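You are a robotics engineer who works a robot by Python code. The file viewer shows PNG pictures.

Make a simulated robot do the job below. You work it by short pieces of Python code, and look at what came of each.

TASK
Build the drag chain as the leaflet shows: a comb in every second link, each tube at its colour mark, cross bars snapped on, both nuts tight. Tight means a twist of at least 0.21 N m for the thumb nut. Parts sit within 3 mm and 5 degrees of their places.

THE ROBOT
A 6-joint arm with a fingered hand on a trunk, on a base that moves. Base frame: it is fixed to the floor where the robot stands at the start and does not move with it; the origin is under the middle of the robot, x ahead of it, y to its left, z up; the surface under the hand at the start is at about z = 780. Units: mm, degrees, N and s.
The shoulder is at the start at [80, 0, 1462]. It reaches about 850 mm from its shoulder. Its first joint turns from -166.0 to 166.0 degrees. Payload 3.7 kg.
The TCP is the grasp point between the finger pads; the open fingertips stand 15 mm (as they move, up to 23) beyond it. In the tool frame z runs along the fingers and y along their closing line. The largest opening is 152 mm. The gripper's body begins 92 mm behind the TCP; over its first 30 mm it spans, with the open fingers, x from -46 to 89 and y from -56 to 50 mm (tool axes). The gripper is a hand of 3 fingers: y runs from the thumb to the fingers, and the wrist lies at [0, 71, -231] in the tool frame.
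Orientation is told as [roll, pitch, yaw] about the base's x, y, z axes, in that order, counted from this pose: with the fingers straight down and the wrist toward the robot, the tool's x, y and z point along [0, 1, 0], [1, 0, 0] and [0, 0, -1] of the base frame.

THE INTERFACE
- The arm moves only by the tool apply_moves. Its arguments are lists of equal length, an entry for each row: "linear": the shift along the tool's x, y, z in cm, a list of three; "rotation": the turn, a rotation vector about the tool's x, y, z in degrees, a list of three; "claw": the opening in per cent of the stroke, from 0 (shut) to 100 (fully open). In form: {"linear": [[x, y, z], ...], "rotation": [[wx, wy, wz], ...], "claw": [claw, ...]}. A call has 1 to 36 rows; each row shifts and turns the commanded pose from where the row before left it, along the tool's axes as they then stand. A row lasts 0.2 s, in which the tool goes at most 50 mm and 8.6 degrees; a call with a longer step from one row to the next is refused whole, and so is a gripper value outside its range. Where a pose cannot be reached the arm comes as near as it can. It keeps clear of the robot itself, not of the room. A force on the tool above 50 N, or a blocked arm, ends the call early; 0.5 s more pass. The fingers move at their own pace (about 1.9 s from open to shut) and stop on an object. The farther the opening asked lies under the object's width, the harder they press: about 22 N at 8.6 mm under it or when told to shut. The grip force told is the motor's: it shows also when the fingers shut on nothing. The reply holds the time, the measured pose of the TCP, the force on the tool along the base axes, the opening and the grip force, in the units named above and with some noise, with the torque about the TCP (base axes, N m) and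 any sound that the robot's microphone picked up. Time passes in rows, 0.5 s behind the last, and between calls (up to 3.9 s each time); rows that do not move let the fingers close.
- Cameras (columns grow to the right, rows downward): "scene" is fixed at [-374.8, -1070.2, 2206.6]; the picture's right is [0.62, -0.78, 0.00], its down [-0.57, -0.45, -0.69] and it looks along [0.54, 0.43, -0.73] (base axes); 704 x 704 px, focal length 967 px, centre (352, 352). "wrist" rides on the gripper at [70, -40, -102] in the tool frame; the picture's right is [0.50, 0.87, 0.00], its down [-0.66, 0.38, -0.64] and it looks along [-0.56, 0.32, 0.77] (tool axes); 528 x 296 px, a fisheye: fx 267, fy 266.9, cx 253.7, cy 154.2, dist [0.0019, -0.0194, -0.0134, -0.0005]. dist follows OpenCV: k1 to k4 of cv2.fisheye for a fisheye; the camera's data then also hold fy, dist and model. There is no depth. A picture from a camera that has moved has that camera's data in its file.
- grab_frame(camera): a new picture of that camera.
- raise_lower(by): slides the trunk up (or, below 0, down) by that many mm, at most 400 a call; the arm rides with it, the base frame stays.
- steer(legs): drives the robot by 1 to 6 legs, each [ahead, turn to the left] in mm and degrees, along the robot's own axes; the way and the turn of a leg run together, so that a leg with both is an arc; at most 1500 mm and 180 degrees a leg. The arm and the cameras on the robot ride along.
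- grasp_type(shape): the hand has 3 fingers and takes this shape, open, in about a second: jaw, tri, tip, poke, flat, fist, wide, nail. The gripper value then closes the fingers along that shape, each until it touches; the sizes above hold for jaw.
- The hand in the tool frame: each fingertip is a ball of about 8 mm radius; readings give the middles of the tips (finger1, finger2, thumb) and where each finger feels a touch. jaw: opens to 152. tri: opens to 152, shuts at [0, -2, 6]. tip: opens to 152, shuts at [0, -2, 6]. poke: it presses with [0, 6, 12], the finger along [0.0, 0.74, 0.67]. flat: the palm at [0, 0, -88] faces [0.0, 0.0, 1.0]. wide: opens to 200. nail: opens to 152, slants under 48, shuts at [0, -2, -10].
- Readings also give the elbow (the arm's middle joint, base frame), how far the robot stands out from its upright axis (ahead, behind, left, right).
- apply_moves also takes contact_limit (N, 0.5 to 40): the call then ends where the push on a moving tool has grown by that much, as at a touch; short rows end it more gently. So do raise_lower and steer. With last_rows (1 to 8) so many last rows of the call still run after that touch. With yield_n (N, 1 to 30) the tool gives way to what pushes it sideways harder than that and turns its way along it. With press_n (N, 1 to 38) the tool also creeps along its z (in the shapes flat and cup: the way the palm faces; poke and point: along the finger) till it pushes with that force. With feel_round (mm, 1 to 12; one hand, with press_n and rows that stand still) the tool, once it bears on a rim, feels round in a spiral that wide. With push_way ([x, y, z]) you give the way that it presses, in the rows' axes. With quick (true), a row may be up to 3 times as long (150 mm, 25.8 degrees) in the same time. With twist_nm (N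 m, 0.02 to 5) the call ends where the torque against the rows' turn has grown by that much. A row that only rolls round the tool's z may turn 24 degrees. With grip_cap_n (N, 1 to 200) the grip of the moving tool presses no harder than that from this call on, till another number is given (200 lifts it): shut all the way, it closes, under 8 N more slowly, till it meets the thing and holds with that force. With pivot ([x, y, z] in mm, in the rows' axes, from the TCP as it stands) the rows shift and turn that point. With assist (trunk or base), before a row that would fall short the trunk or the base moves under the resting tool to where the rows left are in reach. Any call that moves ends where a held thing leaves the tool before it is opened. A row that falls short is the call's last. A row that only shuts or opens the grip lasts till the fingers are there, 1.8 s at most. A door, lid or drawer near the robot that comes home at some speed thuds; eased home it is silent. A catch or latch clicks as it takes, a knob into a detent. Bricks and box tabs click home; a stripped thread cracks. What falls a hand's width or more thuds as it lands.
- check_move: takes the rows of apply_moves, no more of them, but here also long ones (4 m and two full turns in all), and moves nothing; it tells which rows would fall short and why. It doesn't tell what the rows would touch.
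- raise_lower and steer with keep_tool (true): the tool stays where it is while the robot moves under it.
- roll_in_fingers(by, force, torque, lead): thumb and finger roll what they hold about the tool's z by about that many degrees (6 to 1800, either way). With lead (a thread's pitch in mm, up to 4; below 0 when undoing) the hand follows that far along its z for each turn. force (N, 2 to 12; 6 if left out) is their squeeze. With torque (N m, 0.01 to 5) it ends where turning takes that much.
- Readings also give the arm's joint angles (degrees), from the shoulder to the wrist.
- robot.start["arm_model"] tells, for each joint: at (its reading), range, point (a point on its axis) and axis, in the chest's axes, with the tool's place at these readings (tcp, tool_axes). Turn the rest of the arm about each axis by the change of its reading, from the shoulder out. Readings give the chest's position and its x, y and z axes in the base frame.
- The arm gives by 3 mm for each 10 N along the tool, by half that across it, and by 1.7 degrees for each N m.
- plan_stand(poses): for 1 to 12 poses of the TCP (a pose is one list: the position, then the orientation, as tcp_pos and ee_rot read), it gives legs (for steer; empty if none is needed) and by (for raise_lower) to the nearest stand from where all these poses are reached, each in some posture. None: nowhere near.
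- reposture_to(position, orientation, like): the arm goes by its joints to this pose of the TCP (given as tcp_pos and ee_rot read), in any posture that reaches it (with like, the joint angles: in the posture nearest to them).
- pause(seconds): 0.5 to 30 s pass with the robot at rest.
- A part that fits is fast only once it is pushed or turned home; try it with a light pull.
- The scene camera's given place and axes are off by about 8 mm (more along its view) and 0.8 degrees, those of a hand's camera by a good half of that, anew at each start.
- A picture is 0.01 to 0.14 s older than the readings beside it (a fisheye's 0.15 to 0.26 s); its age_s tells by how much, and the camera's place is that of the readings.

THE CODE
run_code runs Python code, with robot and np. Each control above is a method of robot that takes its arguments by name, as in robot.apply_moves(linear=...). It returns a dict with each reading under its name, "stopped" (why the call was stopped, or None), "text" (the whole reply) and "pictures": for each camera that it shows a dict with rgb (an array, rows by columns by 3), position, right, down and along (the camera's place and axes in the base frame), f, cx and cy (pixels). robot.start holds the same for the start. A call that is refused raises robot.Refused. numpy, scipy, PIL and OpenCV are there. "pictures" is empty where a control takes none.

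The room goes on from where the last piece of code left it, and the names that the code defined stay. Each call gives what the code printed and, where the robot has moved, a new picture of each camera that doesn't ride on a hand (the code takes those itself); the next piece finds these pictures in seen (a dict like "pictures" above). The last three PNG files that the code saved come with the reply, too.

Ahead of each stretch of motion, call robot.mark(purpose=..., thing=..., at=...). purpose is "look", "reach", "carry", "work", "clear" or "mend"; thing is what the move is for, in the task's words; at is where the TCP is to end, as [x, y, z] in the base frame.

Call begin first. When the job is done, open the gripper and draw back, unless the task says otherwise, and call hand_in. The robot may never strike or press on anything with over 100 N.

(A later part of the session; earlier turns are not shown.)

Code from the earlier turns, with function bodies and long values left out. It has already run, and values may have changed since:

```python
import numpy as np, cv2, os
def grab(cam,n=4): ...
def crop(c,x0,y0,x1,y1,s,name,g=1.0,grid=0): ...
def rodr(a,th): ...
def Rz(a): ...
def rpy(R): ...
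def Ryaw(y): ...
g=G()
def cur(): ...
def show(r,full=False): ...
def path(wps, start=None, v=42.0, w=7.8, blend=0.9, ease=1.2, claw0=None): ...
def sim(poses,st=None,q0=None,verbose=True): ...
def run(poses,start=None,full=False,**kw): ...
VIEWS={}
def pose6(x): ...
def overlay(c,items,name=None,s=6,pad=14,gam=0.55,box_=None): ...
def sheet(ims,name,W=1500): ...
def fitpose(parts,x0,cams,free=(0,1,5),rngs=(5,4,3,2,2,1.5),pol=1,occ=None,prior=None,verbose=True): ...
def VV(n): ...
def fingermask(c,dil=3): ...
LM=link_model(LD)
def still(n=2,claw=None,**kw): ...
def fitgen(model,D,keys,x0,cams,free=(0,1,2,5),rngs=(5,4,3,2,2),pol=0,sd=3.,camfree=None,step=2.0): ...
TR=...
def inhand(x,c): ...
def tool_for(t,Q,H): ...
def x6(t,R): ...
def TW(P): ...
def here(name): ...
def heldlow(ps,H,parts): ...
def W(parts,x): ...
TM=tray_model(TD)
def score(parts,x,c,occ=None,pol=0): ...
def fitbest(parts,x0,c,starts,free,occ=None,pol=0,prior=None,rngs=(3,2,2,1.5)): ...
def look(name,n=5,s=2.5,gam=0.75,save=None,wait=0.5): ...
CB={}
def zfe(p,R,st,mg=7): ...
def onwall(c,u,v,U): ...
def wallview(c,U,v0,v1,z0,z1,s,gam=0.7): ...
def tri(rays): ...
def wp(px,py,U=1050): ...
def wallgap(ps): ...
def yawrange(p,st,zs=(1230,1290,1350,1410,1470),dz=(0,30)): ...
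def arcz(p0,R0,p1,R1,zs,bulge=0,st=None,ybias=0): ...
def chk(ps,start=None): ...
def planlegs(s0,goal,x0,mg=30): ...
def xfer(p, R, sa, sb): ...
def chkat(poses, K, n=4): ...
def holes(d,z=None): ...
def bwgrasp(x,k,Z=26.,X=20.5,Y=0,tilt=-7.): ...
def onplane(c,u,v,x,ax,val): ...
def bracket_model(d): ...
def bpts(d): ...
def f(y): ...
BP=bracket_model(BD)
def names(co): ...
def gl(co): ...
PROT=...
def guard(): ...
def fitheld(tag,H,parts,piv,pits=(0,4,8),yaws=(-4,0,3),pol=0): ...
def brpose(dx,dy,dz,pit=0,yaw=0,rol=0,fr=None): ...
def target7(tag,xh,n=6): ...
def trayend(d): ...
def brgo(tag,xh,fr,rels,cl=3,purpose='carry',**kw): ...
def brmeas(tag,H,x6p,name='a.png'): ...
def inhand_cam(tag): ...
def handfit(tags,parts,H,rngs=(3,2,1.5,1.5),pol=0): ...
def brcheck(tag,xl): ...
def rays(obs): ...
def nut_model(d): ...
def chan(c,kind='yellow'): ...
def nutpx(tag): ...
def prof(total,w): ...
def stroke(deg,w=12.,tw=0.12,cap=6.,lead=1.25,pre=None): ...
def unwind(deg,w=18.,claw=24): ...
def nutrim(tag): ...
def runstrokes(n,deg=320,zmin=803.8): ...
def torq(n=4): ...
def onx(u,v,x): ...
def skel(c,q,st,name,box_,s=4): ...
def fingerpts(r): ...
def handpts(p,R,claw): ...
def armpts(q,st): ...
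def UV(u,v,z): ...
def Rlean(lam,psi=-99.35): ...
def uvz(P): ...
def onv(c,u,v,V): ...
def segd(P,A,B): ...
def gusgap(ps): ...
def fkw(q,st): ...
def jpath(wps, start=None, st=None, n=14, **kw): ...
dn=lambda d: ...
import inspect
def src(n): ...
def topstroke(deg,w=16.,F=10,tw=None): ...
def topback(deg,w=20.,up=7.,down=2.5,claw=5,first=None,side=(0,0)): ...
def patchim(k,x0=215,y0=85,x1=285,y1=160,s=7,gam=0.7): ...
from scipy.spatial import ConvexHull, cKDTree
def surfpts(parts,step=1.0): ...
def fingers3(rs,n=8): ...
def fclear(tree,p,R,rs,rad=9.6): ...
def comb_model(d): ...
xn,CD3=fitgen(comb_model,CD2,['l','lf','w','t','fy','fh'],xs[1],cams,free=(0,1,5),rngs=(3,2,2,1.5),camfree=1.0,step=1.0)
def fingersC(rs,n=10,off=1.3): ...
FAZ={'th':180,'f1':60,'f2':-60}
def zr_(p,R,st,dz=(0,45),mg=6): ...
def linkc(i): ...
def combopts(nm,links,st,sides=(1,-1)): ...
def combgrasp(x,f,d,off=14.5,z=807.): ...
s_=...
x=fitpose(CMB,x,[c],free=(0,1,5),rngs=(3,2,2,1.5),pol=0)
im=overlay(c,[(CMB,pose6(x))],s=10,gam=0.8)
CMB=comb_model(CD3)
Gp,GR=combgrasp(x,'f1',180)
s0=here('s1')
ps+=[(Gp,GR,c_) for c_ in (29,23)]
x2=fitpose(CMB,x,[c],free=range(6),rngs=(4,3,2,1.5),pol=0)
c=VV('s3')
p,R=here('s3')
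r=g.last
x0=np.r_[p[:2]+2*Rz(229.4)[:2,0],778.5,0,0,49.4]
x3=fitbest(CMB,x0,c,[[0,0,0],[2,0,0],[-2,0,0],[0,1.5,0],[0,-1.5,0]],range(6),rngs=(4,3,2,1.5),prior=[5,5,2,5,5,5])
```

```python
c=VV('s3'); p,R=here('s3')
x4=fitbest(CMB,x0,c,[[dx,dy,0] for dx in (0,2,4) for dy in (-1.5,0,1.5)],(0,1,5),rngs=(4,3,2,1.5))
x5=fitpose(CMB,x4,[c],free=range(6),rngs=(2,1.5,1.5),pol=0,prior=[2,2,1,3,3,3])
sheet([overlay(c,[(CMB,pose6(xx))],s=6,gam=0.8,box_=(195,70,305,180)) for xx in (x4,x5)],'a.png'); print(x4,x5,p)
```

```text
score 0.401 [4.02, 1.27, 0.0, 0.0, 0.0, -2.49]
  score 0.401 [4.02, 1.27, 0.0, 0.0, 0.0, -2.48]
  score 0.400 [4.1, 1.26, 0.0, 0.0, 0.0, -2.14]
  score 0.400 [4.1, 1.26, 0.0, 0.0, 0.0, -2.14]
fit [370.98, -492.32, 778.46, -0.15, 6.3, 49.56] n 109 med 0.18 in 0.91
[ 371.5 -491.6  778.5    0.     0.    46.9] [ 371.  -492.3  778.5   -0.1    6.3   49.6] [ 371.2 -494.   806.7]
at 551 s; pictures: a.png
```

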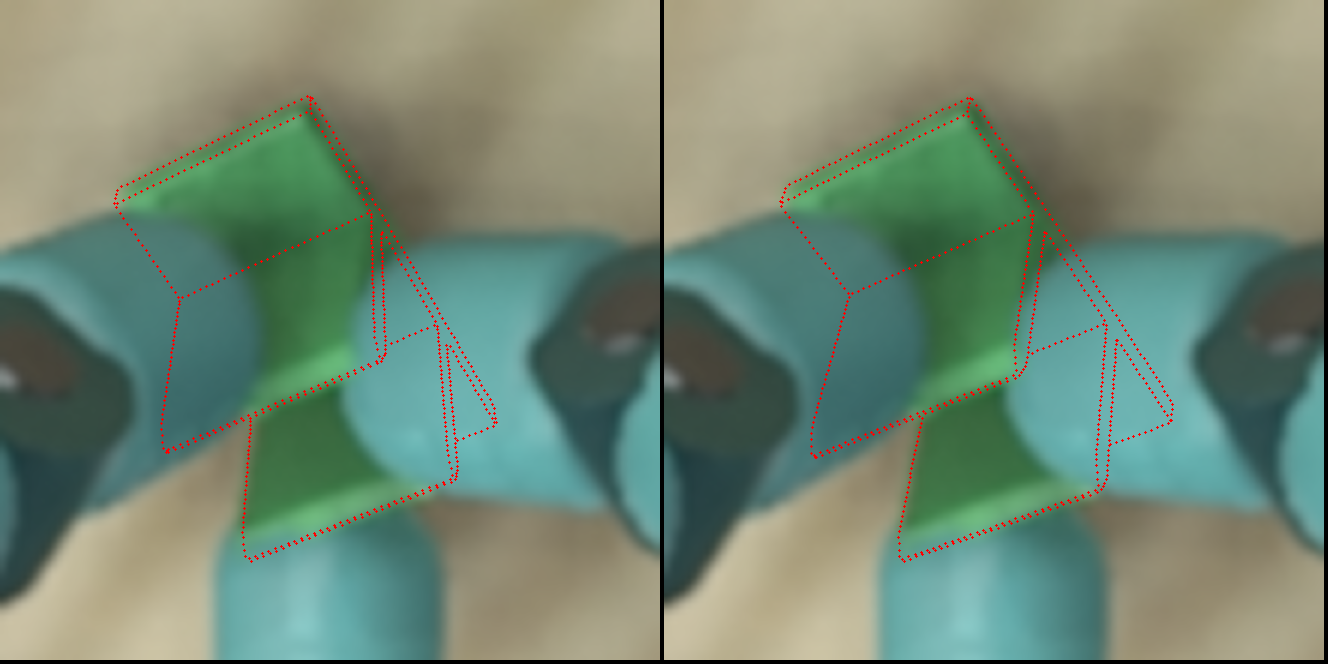

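```python
HC=inhand(x5,VIEWS['s3']); print(HC[0])
def linkpose(i,dx=1.4,dy=1.4): return np.r_[TW([69.7*(i-1)+dx,dy,0]),0,0,TR[5]]
def partgoal(H,yl,rel):
    ty,Qy=pose6(yl); tr,Qr=pose6(list(rel)+[0]*(6-len(rel))); return tool_for(ty+Qy@tr,Qy@Qr,H)
y6=linkpose(6); Hp,HR=partgoal(HC,y6,[35,0,43,0,0,180]); print(Hp,rpy(HR))
p,R=cur()
ps=path([(p+[0,0,25],R),(np.r_[p[:2]*0.8+Hp[:2]*0.2,858],Ryaw(175)),(np.r_[p[:2]*0.15+Hp[:2]*0.85,860],HR),(Hp,HR)],v=40); sim(ps); print(heldlow(ps,HC,CMB))
robot.mark(purpose='carry',thing='comb',at=partgoal(HC,y6,[35,0,21,0,0,180])[0].round(1).tolist())
r=run(ps); look('s4'); crop(VV('s4'),60,0,440,260,3.5,'a.png',g=0.65,grid=20)
```

```text
[-1.7  0.4 28.3]
[ 445.8 -261.6  853.5] [  -5.3    2.8 -159.6]
rows 9 margin 3 maxdq 9 leaflet 334 armlow 955 end [61.0, -5.0, 116.0, 46.0, -109.0, 109.0]  
[790, 814, 826, 829, 830, 831, 831, 828, 826]
STOP: None time_s 553.7 | tcp_pos [446.0, -262.0, 854.1] | ee_rot [-5.3, 2.7, -159.6] | force [0.3, 0.2, -0.3] | ft_torque [-0.01, -0.02, 0.0] | opening 17.1 | grasp_force 6.8 | fingertips [[10.1, 6.3, 4.2], [-14.6, 8.5, 4.1], [-0.1, -14.7, 5.5]] | joint angles [61.2, -5.1, 0.0, 116.3, 45.8, -108.8, 108.9] | chest position [204.0, -55.9, 1360.3]
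   > touch: [[7.0, 3.0, 5.5], [-11.1, 2.2, 4.9], [-1.7, -10.7, 4.2]]
   > joints allow a turn about the tool's z of: [60.0, -10.0]
at 554 s; pictures: scene, a.png
```

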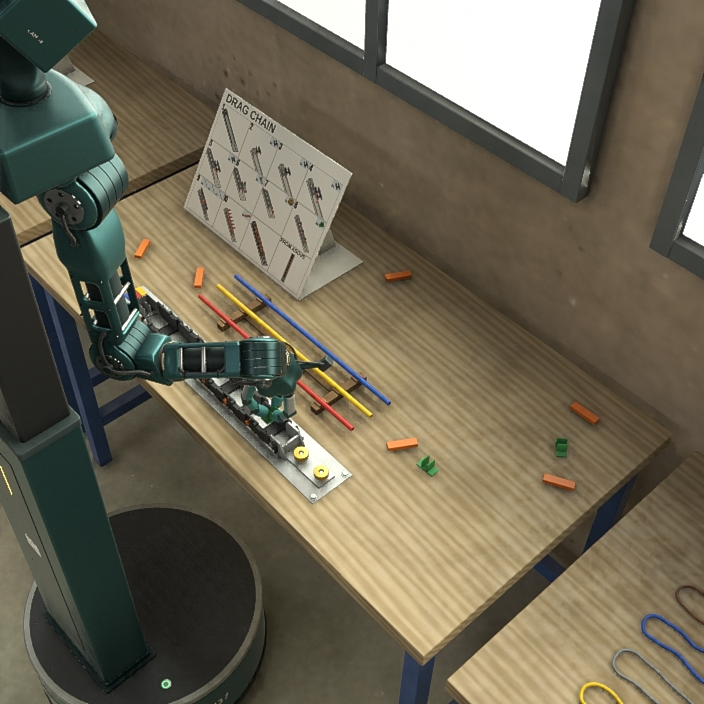

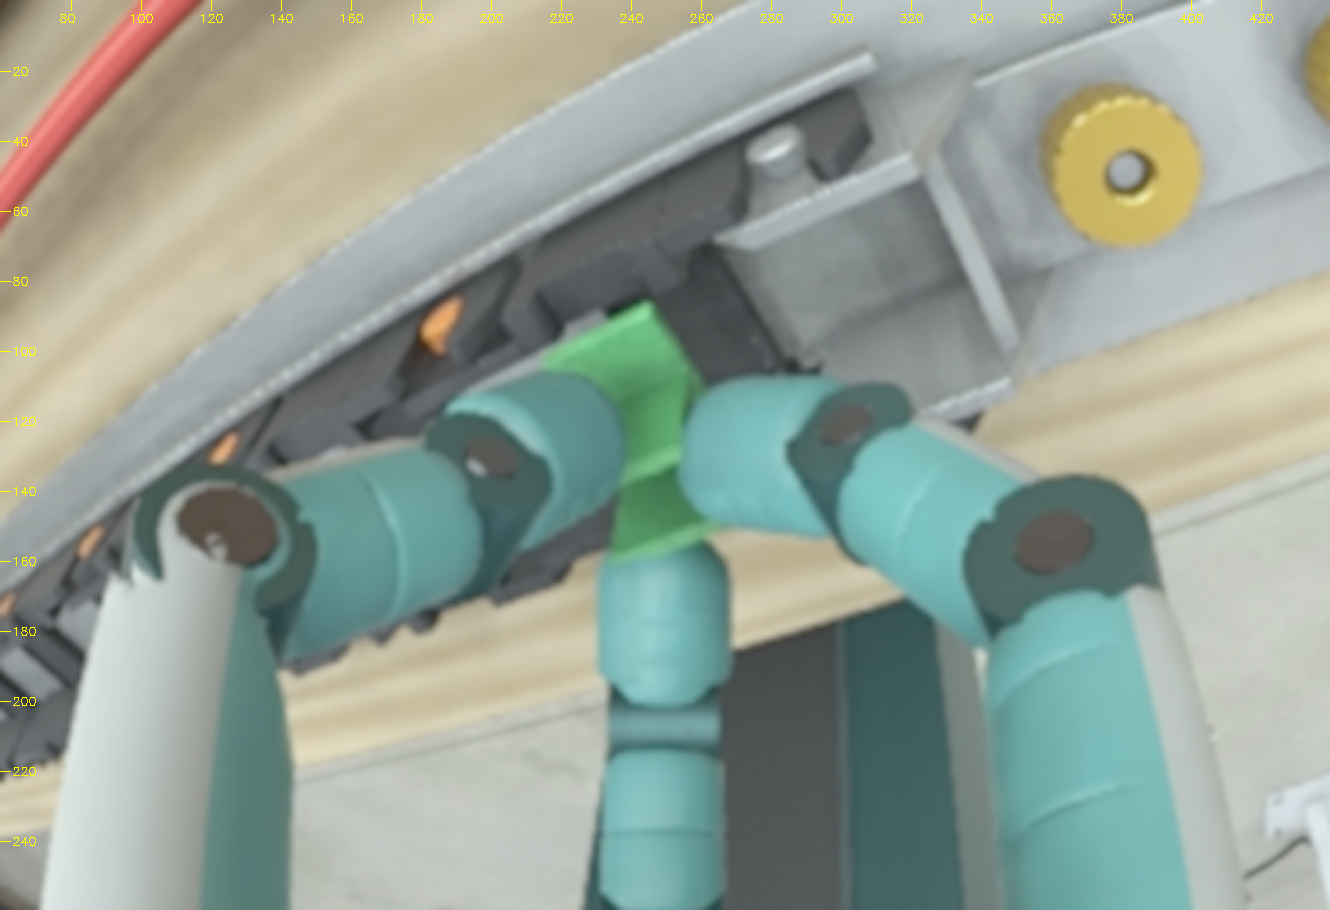

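```python
def local_chain(i,lo=-1,hi=1):
    out=[]
    for k in range(lo,hi+1):
        j=i+k
        if 1<=j<=6: out+=[v+[69.7*k,0,0] for v in LM]
        elif j==7: out+=[v+[69.7*k+0.3,0,0] for v in BP[:6]]
    return out
def fitlink(tag,i,y0,occ=None,starts=((0,0,0),(1.5,0,0),(-1.5,0,0),(0,1.5,0),(0,-1.5,0)),lo=-1,hi=1,free=(0,1,2,5),extra=[]):
    c=VV(tag); M=local_chain(i,lo,hi)+extra
    return fitbest(M,y0,c,[list(s) for s in starts],free,occ=occ,prior=[3,3,0.7,1,1,0.3],rngs=(4,3,2,1.5)),M
def combmeas(tag,i,H,y0,flip=180,box_=(120,10,400,200),s=4.8,gam=0.55,**kw):
    c=VV(tag); p,R=here(tag); x0=x6(p+R@H[0],R@H[1])
    x=fitpose(CMB,x0,[c],free=range(6),rngs=(3,2,1.5,1.5),pol=0,prior=[1.5,1.5,0.7,2,3,2]); held=W(CMB,x)
    y,M=fitlink(tag,i,y0,occ=held,**kw); t,Q=pose6(x); ty,Qy=pose6(y); rl=x6(Qy.T@(t-ty),Qy.T@Q@Rz(-flip)); print('COMB in link',rl.round(2).tolist())
    overlay(c,[(CMB,(t,Q)),(M,(ty,Qy),held)],'a.png',s=s,box_=box_,gam=gam); return x,y
xh,yt=combmeas('s4',6,HC,y6); print(yt-y6)
```

```text
fit [447.22, -257.16, 824.8, 0.19, -1.87, 79.91] n 104 med 0.42 in 0.63
  score 0.320 [-1.47, -1.17, -0.85, 0.0, 0.0, 0.23]
  score 0.320 [-1.5, -1.28, -1.01, 0.0, 0.0, 0.24]
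  score 0.319 [-1.48, -1.18, -0.86, 0.0, 0.0, 0.23]
  score 0.250 [1.93, 0.5, 2.45, 0.0, 0.0, 0.13]
COMB in link [36.06, 2.98, 43.15, -0.19, 1.87, -0.92]
[-0.9  1.6 -0.9  0.   0.   0.2]
at 554 s; pictures: a.png
```

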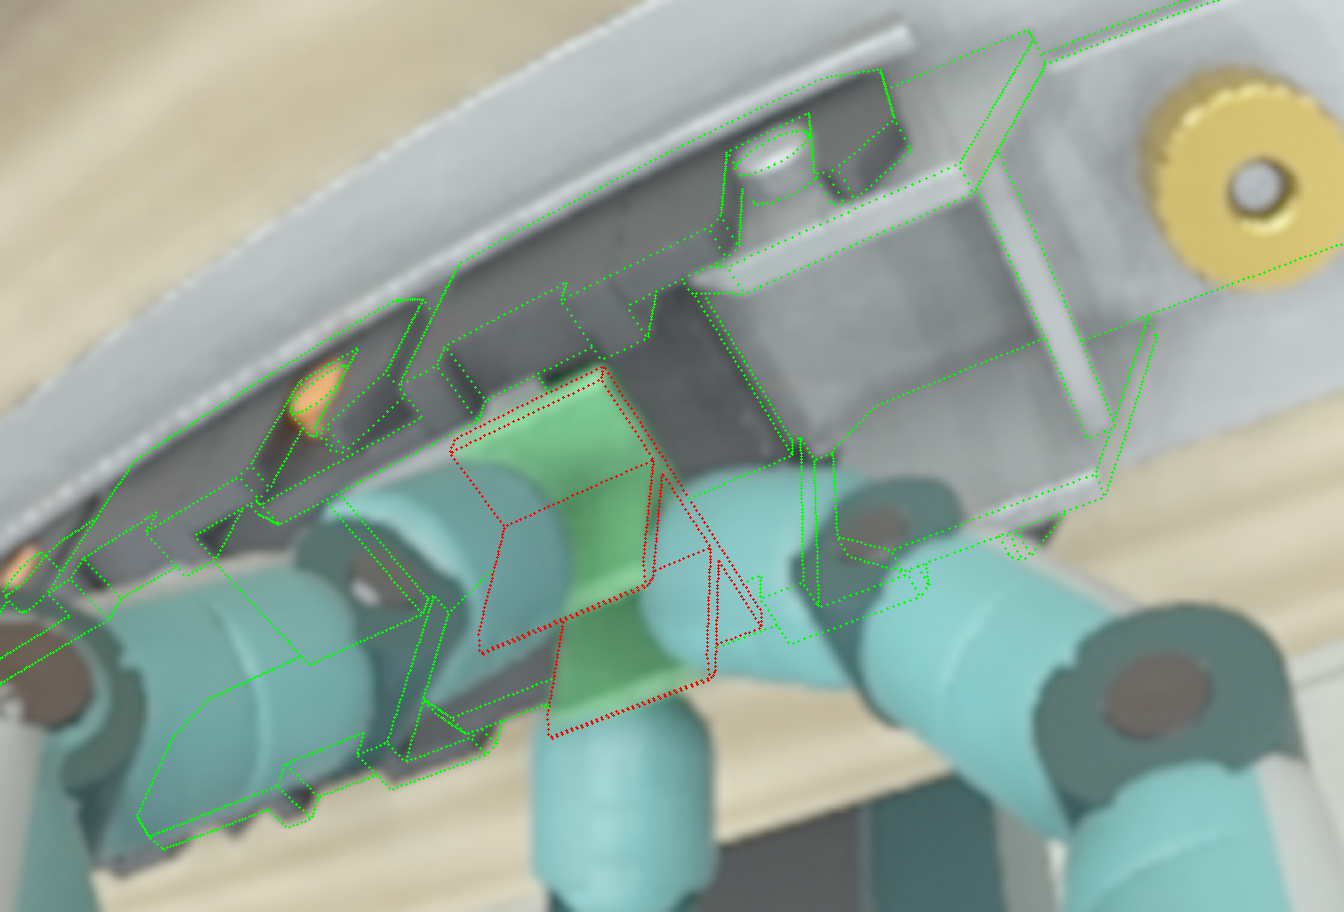

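```python
def gopart(tag,xh,yt,rels,thing,cl=None,v=6.,flip=180,final=None,**kw):
    s0=here(tag); H=inhand(xh,VIEWS[tag]); wp=[partgoal(H,yt,list(r[:3])+[r[3] if len(r)>3 else 0,r[4] if len(r)>4 else 0,flip+(r[5] if len(r)>5 else 0)]) for r in rels]
    ps=path(wp,start=s0,v=v,w=2.,blend=0.5); q,bad=sim(ps); assert not bad
    robot.mark(purpose='carry',thing=thing,at=(wp[-1][0] if final is None else partgoal(H,yt,list(final)+[0,0,flip])[0]).round(1).tolist())
    return run(ps,start=s0,**({'contact_limit':cl} if cl else {}),**kw)
HC=inhand(xh,VIEWS['s4'])
r=gopart('s4',xh,yt,[[35,0.3,38.5]],'comb',final=[35,0,21]); look('s5')
xh,yt=combmeas('s5',6,HC,yt,box_=(170,30,330,170),s=8)
```

```text
rows 3 margin 7 maxdq 1 leaflet 330 armlow 955 end [61.0, -7.0, 117.0, 45.0, -107.0, 107.0]  
STOP: None time_s 555.3 | tcp_pos [444.8, -258.5, 849.5] | ee_rot [-3.9, 1.9, -158.6] | force [1.0, 0.4, -0.1] | ft_torque [-0.03, 0.01, 0.02] | opening 18.1 | grasp_force 6.8 | fingertips [[10.0, 6.1, 3.9], [-14.6, 8.5, 4.1], [-0.1, -14.7, 5.5]] | joint angles [60.6, -6.5, 0.0, 117.1, 44.6, -107.9, 106.9] | chest position [204.1, -56.1, 1360.3]
   > touch: [[6.3, 3.2, 5.2], [-10.9, 2.9, 4.7], [-1.7, -11.5, 4.6]]
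   > joints allow a turn about the tool's z of: [60.0, -10.0]
fit [444.46, -255.38, 820.78, 0.63, -0.28, 80.95] n 100 med 0.27 in 0.73
  score 0.316 [0.3, -1.0, -0.15, 0.0, 0.0, 0.08]
  score 0.316 [0.3, -1.06, -0.23, 0.0, 0.0, 0.09]
  score 0.315 [0.29, -1.06, -0.25, 0.0, 0.0, 0.08]
  score 0.315 [0.25, -1.18, -0.38, 0.0, 0.0, 0.12]
COMB in link [34.44, 0.92, 39.28, -0.63, 0.28, 0.04]
at 556 s; pictures: scene, a.png
```

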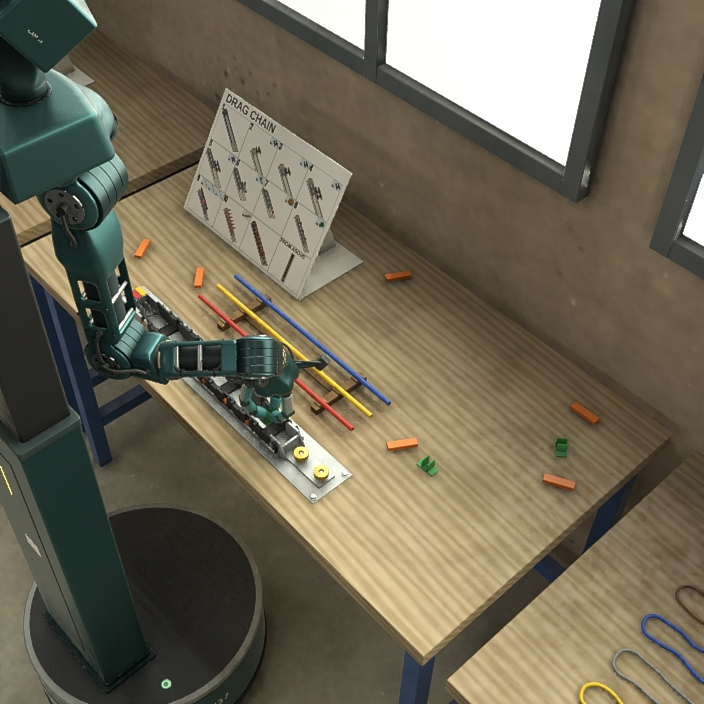

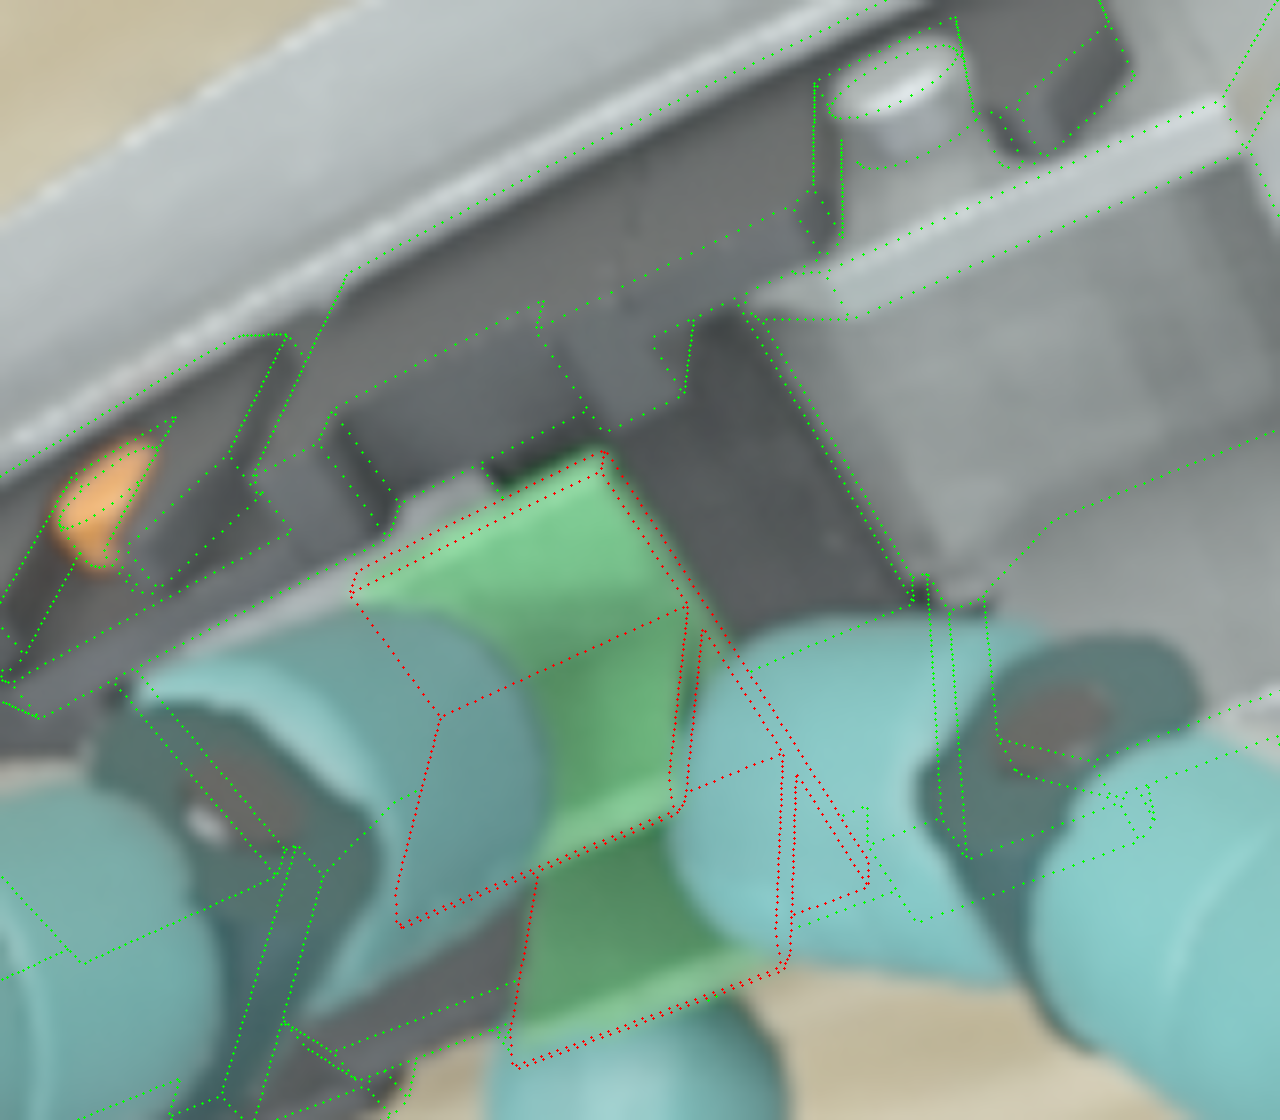

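```python
HC=inhand(xh,VIEWS['s5'])
r=gopart('s5',xh,yt,[[35.1,0.1,37.5],[35.1,0.1,21.5]],'comb',cl=2.5,v=3.5); look('s6')
xh,yt=combmeas('s6',6,HC,yt,box_=(170,30,330,170),s=8)
```

```text
rows 7 margin 8 maxdq 1 leaflet 326 armlow 955 end [61.0, -7.0, 114.0, 44.0, -105.0, 103.0]  
STOP: None time_s 557.7 | tcp_pos [443.1, -259.6, 831.8] | ee_rot [-3.4, 2.1, -158.6] | force [0.9, 0.5, 0.6] | ft_torque [-0.01, -0.01, -0.01] | opening 17.3 | grasp_force 7.6 | fingertips [[9.2, 6.1, 5.5], [-14.6, 8.5, 4.1], [-0.1, -14.7, 5.5]] | joint angles [61.1, -7.4, 0.0, 114.0, 43.9, -105.0, 103.3] | chest position [204.1, -55.9, 1360.3]
   > touch: [[7.4, 2.6, 5.1], [-10.9, 2.7, 5.8], [-2.3, -11.0, 5.3]]
   > joints allow a turn about the tool's z of: [60.0, -10.0]
fit [444.96, -256.72, 802.22, 0.04, 0.29, 80.52] n 67 med 0.36 in 0.76
  score 0.301 [0.24, 2.24, -0.29, 0.0, 0.0, -0.04]
  score 0.279 [-0.2, 1.95, -0.66, 0.0, 0.0, -0.56]
  score 0.279 [-0.19, 1.95, -0.67, 0.0, 0.0, -0.56]
  score 0.275 [-0.2, 1.82, -0.89, 0.0, 0.0, -0.51]
COMB in link [35.45, -0.59, 21.01, -0.04, -0.29, -0.35]
at 558 s; pictures: scene, a.png
```

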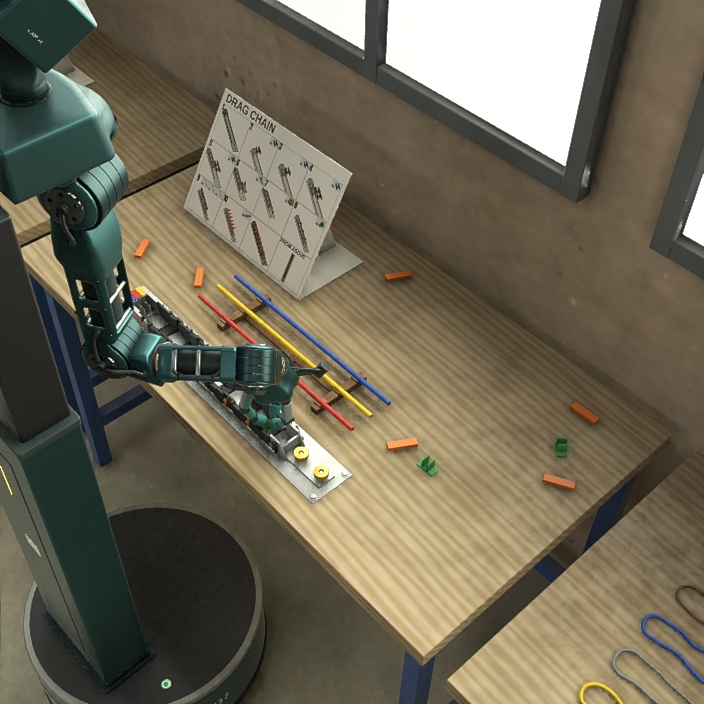

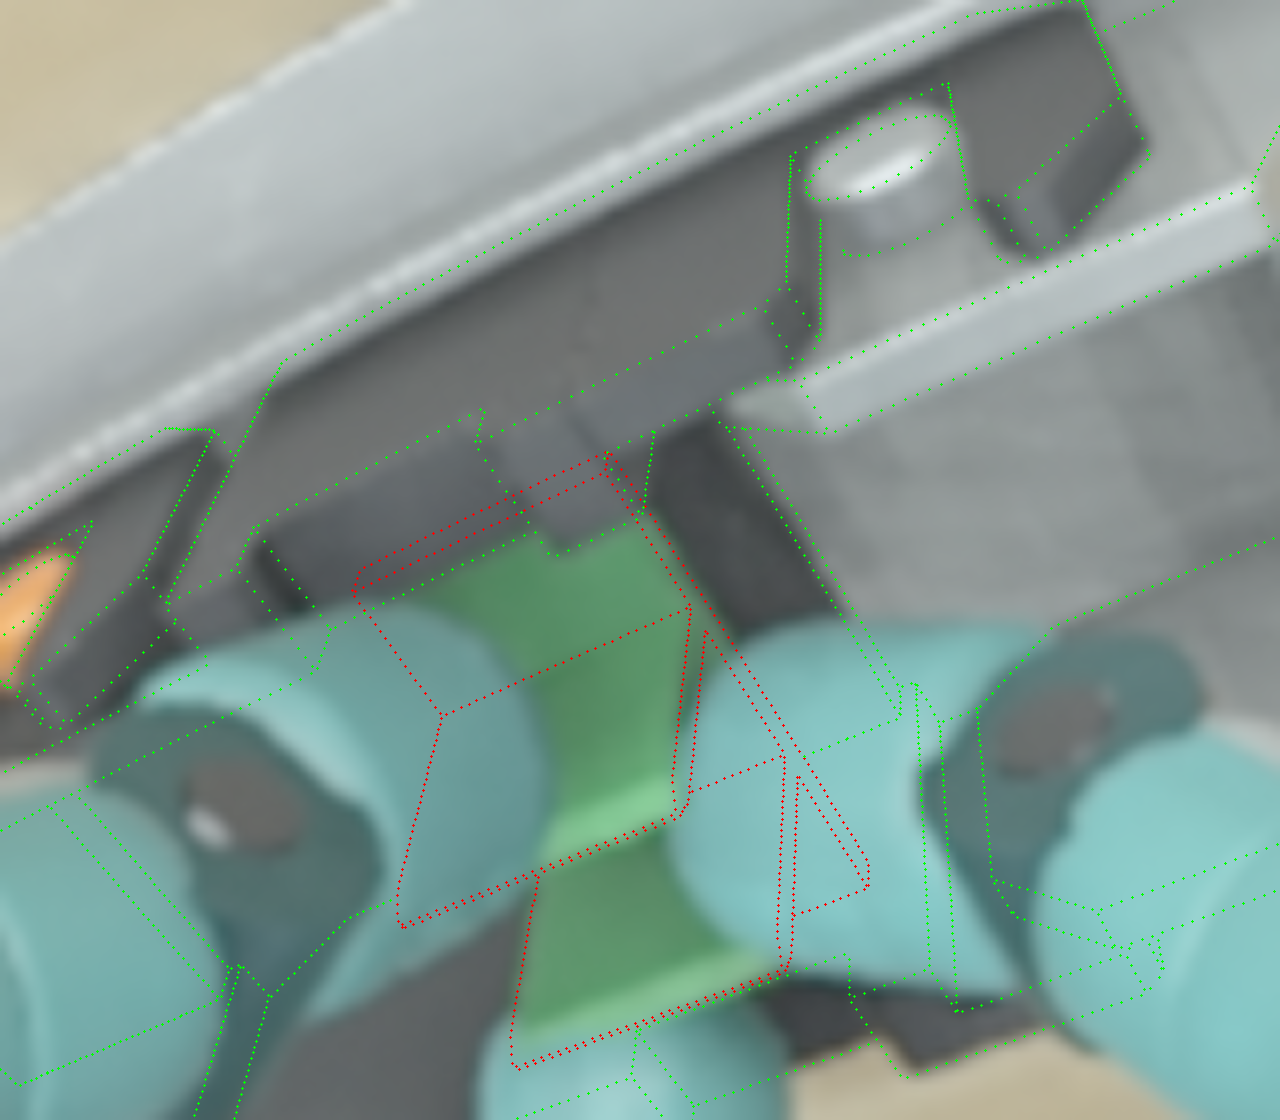

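```python
robot.mark(purpose='work',thing='comb',at=cur()[0].round(1).tolist())
r=show(still(1,claw=17)); look('s7',wait=0); c=VV('s7')
y,M=fitlink('s7',6,yt); ty,Qy=pose6(y); 
x0=x6(ty+Qy@[35,0,4],Qy@Rz(180))
x=fitpose(CMB,x0,[c],free=range(6),rngs=(4,3,2,1.5),pol=0,occ=W(M,y),prior=[2,1,2,2,5,3]); t,Q=pose6(x); print(x6(Qy.T@(t-ty),Qy.T@Q@Rz(-180)).round(2))
overlay(c,[(CMB,(t,Q),W(M,y))],'a.png',s=8,box_=(170,50,330,190),gam=0.55)
```

```text
STOP: None time_s 559.5 | tcp_pos [443.1, -259.6, 831.7] | ee_rot [-3.4, 2.1, -158.6] | force [0.6, -0.3, 0.0] | ft_torque [0.03, -0.02, -0.01] | opening 27.3 | grasp_force 0.0 | fingertips [[17.1, 10.0, 6.2], [-17.0, 10.0, 4.9], [0.4, -20.4, 5.0]] | joint angles [61.2, -7.4, 0.0, 114.0, 43.9, -105.0, 103.3] | chest position [204.0, -55.9, 1360.3]
   > mean force: [0.23, -0.03, -0.06]
   > joints allow a turn about the tool's z of: [60.0, -10.0]
  score 0.323 [0.18, 0.49, 0.34, 0.0, 0.0, -0.2]
  score 0.319 [0.09, 0.29, 0.17, 0.0, 0.0, -0.15]
  score 0.316 [0.03, 0.19, 0.08, 0.0, 0.0, -0.12]
  score 0.315 [0.02, 0.17, 0.06, 0.0, 0.0, -0.12]
fit [447.48, -254.89, 785.37, 0.11, -0.58, 79.72] n 48 med 0.22 in 0.81
[33.   1.2  3.8 -0.1  0.6 -1. ]
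at 560 s; pictures: scene, a.png
```

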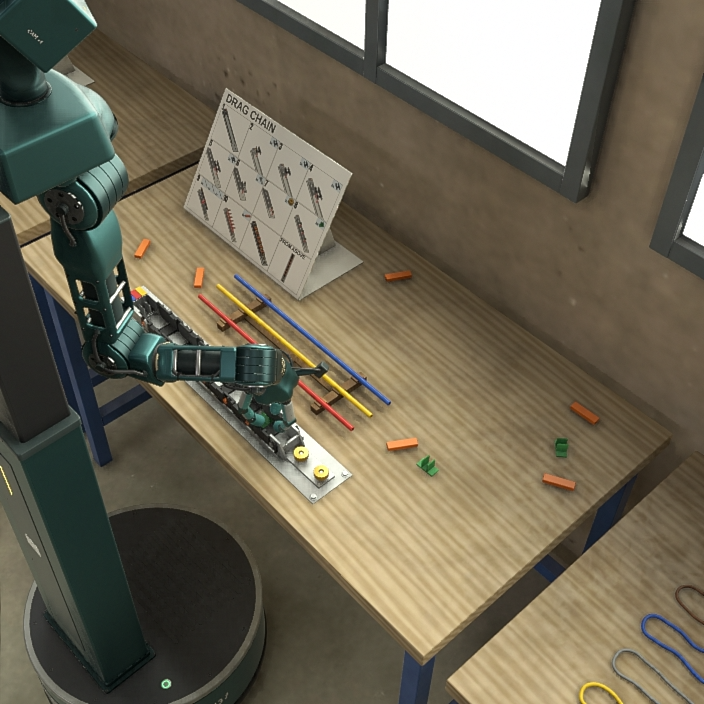

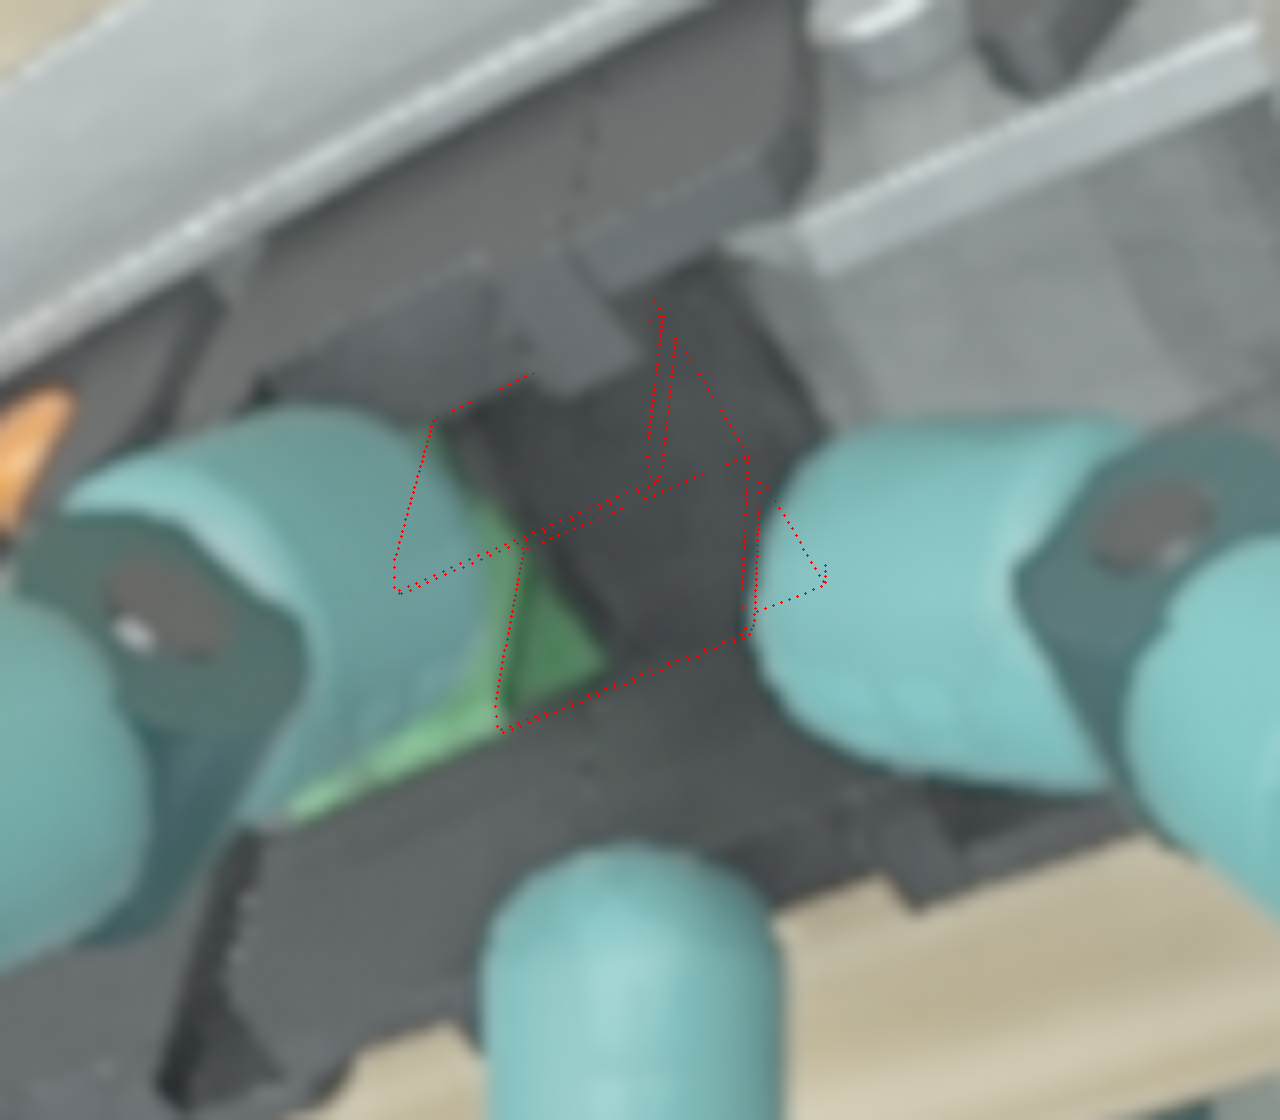

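```python
c=VV('s7'); occ=W(M,y); res=[]
for X in (10,12,14):
    for Z,pt in ((0,0),(2,-10),(2,10)):
        x0=x6(ty+Qy@[X,0,Z],Qy@rodr(np.array([0,1.,0]),np.radians(pt))@Rz(180))
        x=fitpose(CMB,x0,[c],free=range(6),rngs=(5,4,3,2,1.5),pol=0,occ=occ,prior=[3,1,2,2,8,3],verbose=False); t,Q=pose6(x)
        res.append((score(CMB,x,c,occ,0),x)); print(X,Z,pt,round(res[-1][0],3),x6(Qy.T@(t-ty),Qy.T@Q@Rz(-180)).round(1))
x=max(res,key=lambda a:a[0])[1]
overlay(c,[(CMB,pose6(x),occ)],'a.png',s=8,box_=(150,60,300,190),gam=0.55)
s=grab('scene',6); crop(s,225,380,315,470,12,'b.png',g=0.7)
```

```text
10 0 0 0.404 [10.3 -0.9 -0.   0.5 -2.7  3.8]
10 2 -10 0.413 [10.2 -0.   1.7  0.2  0.4  2. ]
10 2 10 0.44 [10.1  0.1  1.8  0.3  1.4  1.1]
12 0 0 0.407 [11.8  0.4  2.   0.4  0.6  0.7]
12 2 -10 0.397 [11.8  0.6  2.3  0.4 -3.5  3.4]
12 2 10 0.432 [11.9  0.3  2.1  0.2  1.2  0.5]
14 0 0 0.426 [10.9 -0.8  0.2  0.3  0.5  1. ]
14 2 -10 0.383 [11.8  0.5  2.1  0.4 -3.4  2.9]
14 2 10 0.248 [13.8  0.7  2.2 -0.  15.3 -3.1]
at 560 s; pictures: a.png, b.png
```

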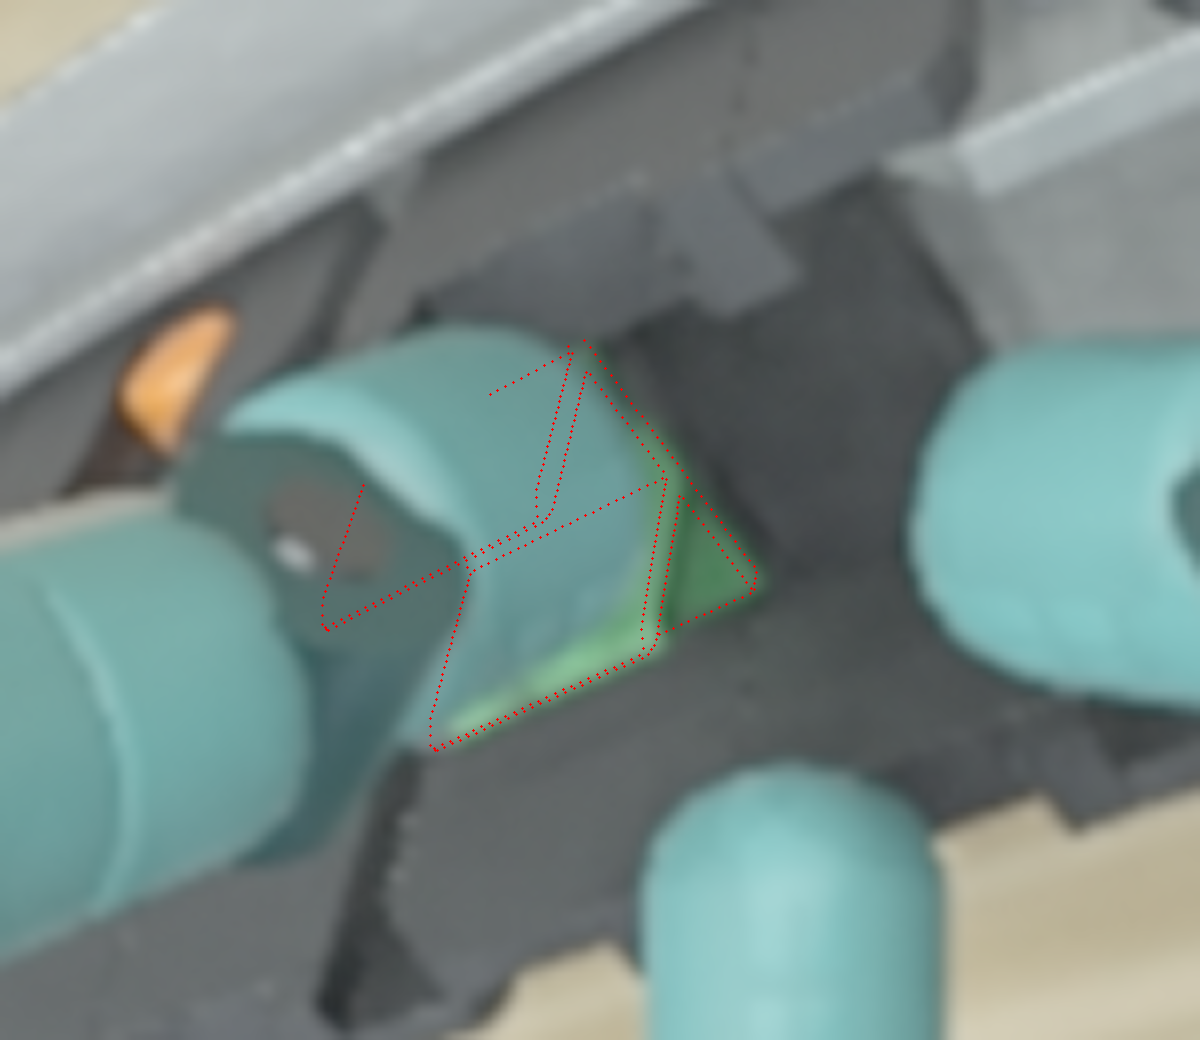

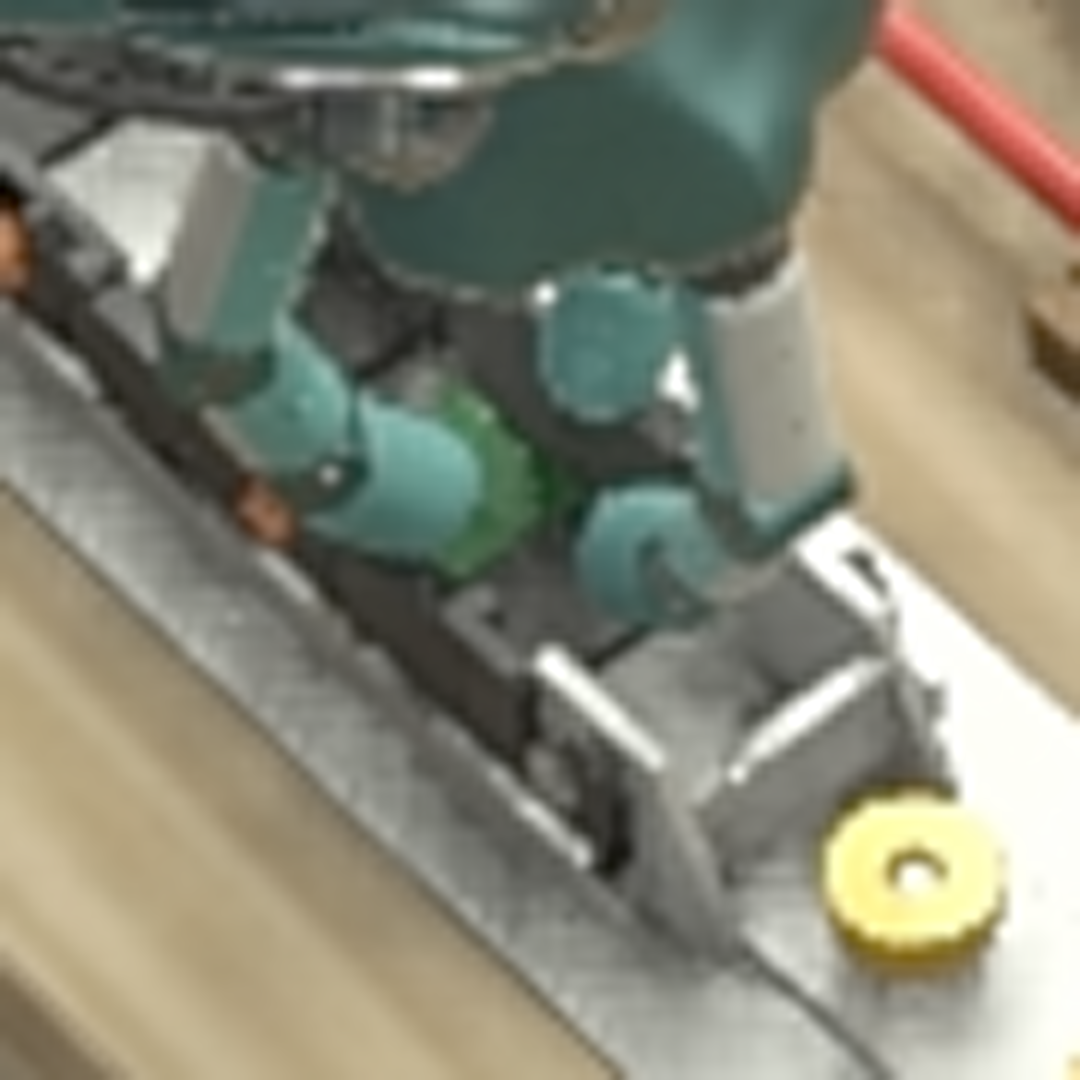

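```python
for v in LM[:len(LM)//2+1]: print(v.min(0).round(1),v.max(0).round(1))
L6=local_chain(6); t6=cKDTree(surfpts(L6,0.7))
def pinchpose(lam,Xc,Yp,Zb,rp,side=-1):
    # link frame; third finger (thumb role) on the given Y side, raised by the lean; ball centres of the pair at (Xc+-,Yp,Zb)
    ey=np.array([0,-side,0.]); ez=np.array([0,0,-1.]); R0=np.c_[np.cross(ey,ez),ey,ez]
    R=rodr(np.array([1.,0,0]),np.radians(side*lam))@R0
    return np.array([Xc,Yp,Zb])-R@[0,(rp+1.3)/2,6],R
def pinchclear(tree,lam,Xc,Yp,Zb,rp,d3=3.,side=-1,opens=(0,3)):
    p,R=pinchpose(lam,Xc,Yp,Zb,rp,side)
    return np.min([[tree.query(p+F@R.T)[0].min()-9.3 for F in fingersC([rp+o,rp+o,rp+o-(d3 if o==0 else 0)])] for o in opens],0)
for Yp in (0,-3,-5,-6.85,-8.5):
    out=[]
    for lam in (25,30,35,40,45,50):
        for Zb in np.arange(20,40,0.5):
            cl=pinchclear(t6,lam,11.5,Yp,Zb,19.5)
            if cl.min()>=0: break
        out.append((lam,float(Zb),'pair' if cl.argmin()<2 else 'third'))
    print(Yp,out)
p_,R_=pinchpose(35,11.5,-6.85,27,19.5); print([ (p_+R_@F[0]).round(1) for F in fingersC([19.5,19.5,16.5])])
```

```text
[-14.6  20.    0. ] [20.3 23.8 35.5]
[20.3 20.   0. ] [26.1 28.8 35.5]
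[26.1 20.   0. ] [43.7 28.8 30.6]
[43.7 20.   0. ] [50.  28.8 35.5]
[-5.1 23.8 12.8] [ 5.1 28.1 23.1]
[50.  24.7  0. ] [64.2 28.8 35.5]
[64.2 24.7  0. ] [75.6 28.8 12.2]
[75.6 24.7  0. ] [85.7 28.8 35.5]
[-14.6 -23.8   0. ] [ 20.3 -20.   35.5]
0 [(25, 33.0, 'third'), (30, 31.0, 'third'), (35, 30.5, 'pair'), (40, 32.5, 'pair'), (45, 34.5, 'pair'), (50, 36.5, 'pair')]
-3 [(25, 32.5, 'third'), (30, 30.5, 'third'), (35, 28.5, 'pair'), (40, 31.0, 'pair'), (45, 33.0, 'pair'), (50, 35.0, 'pair')]
-5 [(25, 32.5, 'third'), (30, 30.5, 'third'), (35, 28.5, 'third'), (40, 30.0, 'pair'), (45, 32.5, 'pair'), (50, 34.5, 'pair')]
-6.85 [(25, 32.0, 'third'), (30, 30.0, 'third'), (35, 28.5, 'third'), (40, 29.0, 'pair'), (45, 31.5, 'pair'), (50, 34.0, 'pair')]
-8.5 [(25, 31.0, 'third'), (30, 29.5, 'third'), (35, 28.0, 'third'), (40, 28.0, 'pair'), (45, 31.0, 'pair'), (50, 33.5, 'pair')]
[array([-6.5, -6.9, 27. ]), array([29.5, -6.9, 27. ]), array([ 11.5, -30. ,  43.2])]
at 560 s; pictures: none, as the robot has not moved
```

```python
print([ (v.min(0).round(1).tolist(),v.max(0).round(1).tolist()) for v in TM[:4]])
y6m=y.copy(); ty,Qy=pose6(y6m)
def inlink(yl,p,R): t,Q=pose6(yl); return t+Q@np.array(p,float),Q@R
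def finpose(X,Zb,third='th',side=1,Yp=9.,rp=19.5):
    az=90*side; return np.array([X,side*(Yp+(rp+1.3)/2),Zb+6]),Ryaw(az-FAZ[third])
pl,Rl=finpose(11.3,20); print(pl,[np.round(t6.query(pl+F@Rl.T)[0].min()-9.3,1) for F in fingersC([19.5,19.5,19])],[np.round(t6.query(pl+F@Rl.T)[0].min()-9.3,1) for F in fingersC([24.7]*3)])
s0=here('s7'); Hp,HR=inlink(y6m,*finpose(11.3,48)); print(Hp,rpy(HR))
ps=path([(s0[0]+[0,0,7],s0[1],17),(Hp,HR,22)],start=s0,v=20); sim(ps)
robot.mark(purpose='mend',thing='comb',at=inlink(y6m,*finpose(11.3,20))[0].round(1).tolist())
r=run(ps,start=s0); look('s8')
def combfit(tag,i,y0,rel0,flip=180,prior=[3,1,0.5,1,3,2],box_=(120,20,380,220),s=5,gam=0.55,**kw):
    c=VV(tag); ty,Qy=pose6(y0); x0=x6(ty+Qy@np.array(rel0,float),Qy@Rz(flip))
    y,M=fitlink(tag,i,y0,occ=W(CMB,x0),**kw); ty,Qy=pose6(y); occ=W(M,y); x0=x6(ty+Qy@np.array(rel0,float),Qy@Rz(flip))
    x=fitbest(CMB,x0,c,[[0,0,0],[2,0,0],[-2,0,0]],range(6),occ=occ,prior=prior,rngs=(4,3,2,1.5)); t,Q=pose6(x); p,R=here(tag)
    print('COMB in link',x6(Qy.T@(t-ty),Qy.T@Q@Rz(-flip)).round(2),'TCP in link',(Qy.T@(p-ty)).round(2),(rpy(Qy.T@R)).round(1))
    overlay(c,[(CMB,(t,Q),occ),(M,(ty,Qy),W(CMB,x))],'a.png',s=s,box_=box_,gam=gam); return x,y
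xc,y6m=combfit('s8',6,y6m,[11.3,0,0.2])
```

```text
[([-20.0, 24.7, 0.0], [-5.7, 28.8, 35.5]), ([-5.7, 24.7, 0.0], [5.7, 28.8, 12.2]), ([5.7, 24.7, 0.0], [15.8, 28.8, 35.5]), ([-81.9, 20.0, 0.0], [-20.0, 28.8, 35.5])]
[11.3 19.4 26. ] [np.float64(1.7), np.float64(1.7), np.float64(1.6)] [np.float64(4.3), np.float64(4.3), np.float64(7.3)]
[ 468.9 -236.4  835.5] [  0.    0.  170.7]
rows 6 margin 12 maxdq 8 leaflet 297 armlow 955 end [46.0, -17.0, 124.0, 27.0, -78.0, 137.0]  
STOP: None time_s 561.1 | tcp_pos [466.1, -233.9, 835.4] | ee_rot [0.1, 0.3, 170.5] | force [0.6, -0.1, 0.1] | ft_torque [0.0, 0.01, -0.03] | opening 33.2 | grasp_force 0.1 | fingertips [[21.3, 12.1, 5.8], [-20.6, 12.6, 5.4], [0.1, -24.8, 6.0]] | joint angles [46.5, -17.3, 0.0, 124.3, 27.7, -77.5, 136.3] | chest position [203.9, -55.7, 1360.3]
   > joints allow a turn about the tool's z of: [20.0, -50.0]
  score 0.351 [-1.43, -1.86, 0.3, 0.0, 0.0, -0.03]
  score 0.351 [-1.46, -1.9, 0.22, 0.0, 0.0, -0.04]
  score 0.341 [-1.4, -1.74, 0.43, 0.0, 0.0, 0.1]
  score 0.213 [-1.59, 1.97, 0.0, 0.0, 0.0, -0.01]
  score 0.509 [-0.81, -0.09, 0.03, -1.7, 1.97, 0.45]
  score 0.508 [-0.77, -0.06, 0.01, -1.63, 1.85, 0.4]
  score 0.508 [-0.88, -0.11, 0.06, -1.72, 2.18, 0.54]
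COMB in link [12.1  0.1  0.2  1.7 -2.   0.5] TCP in link [11.5 19.5 54.5] [  0.2   0.3 -90.1]
at 562 s; pictures: scene, a.png
```

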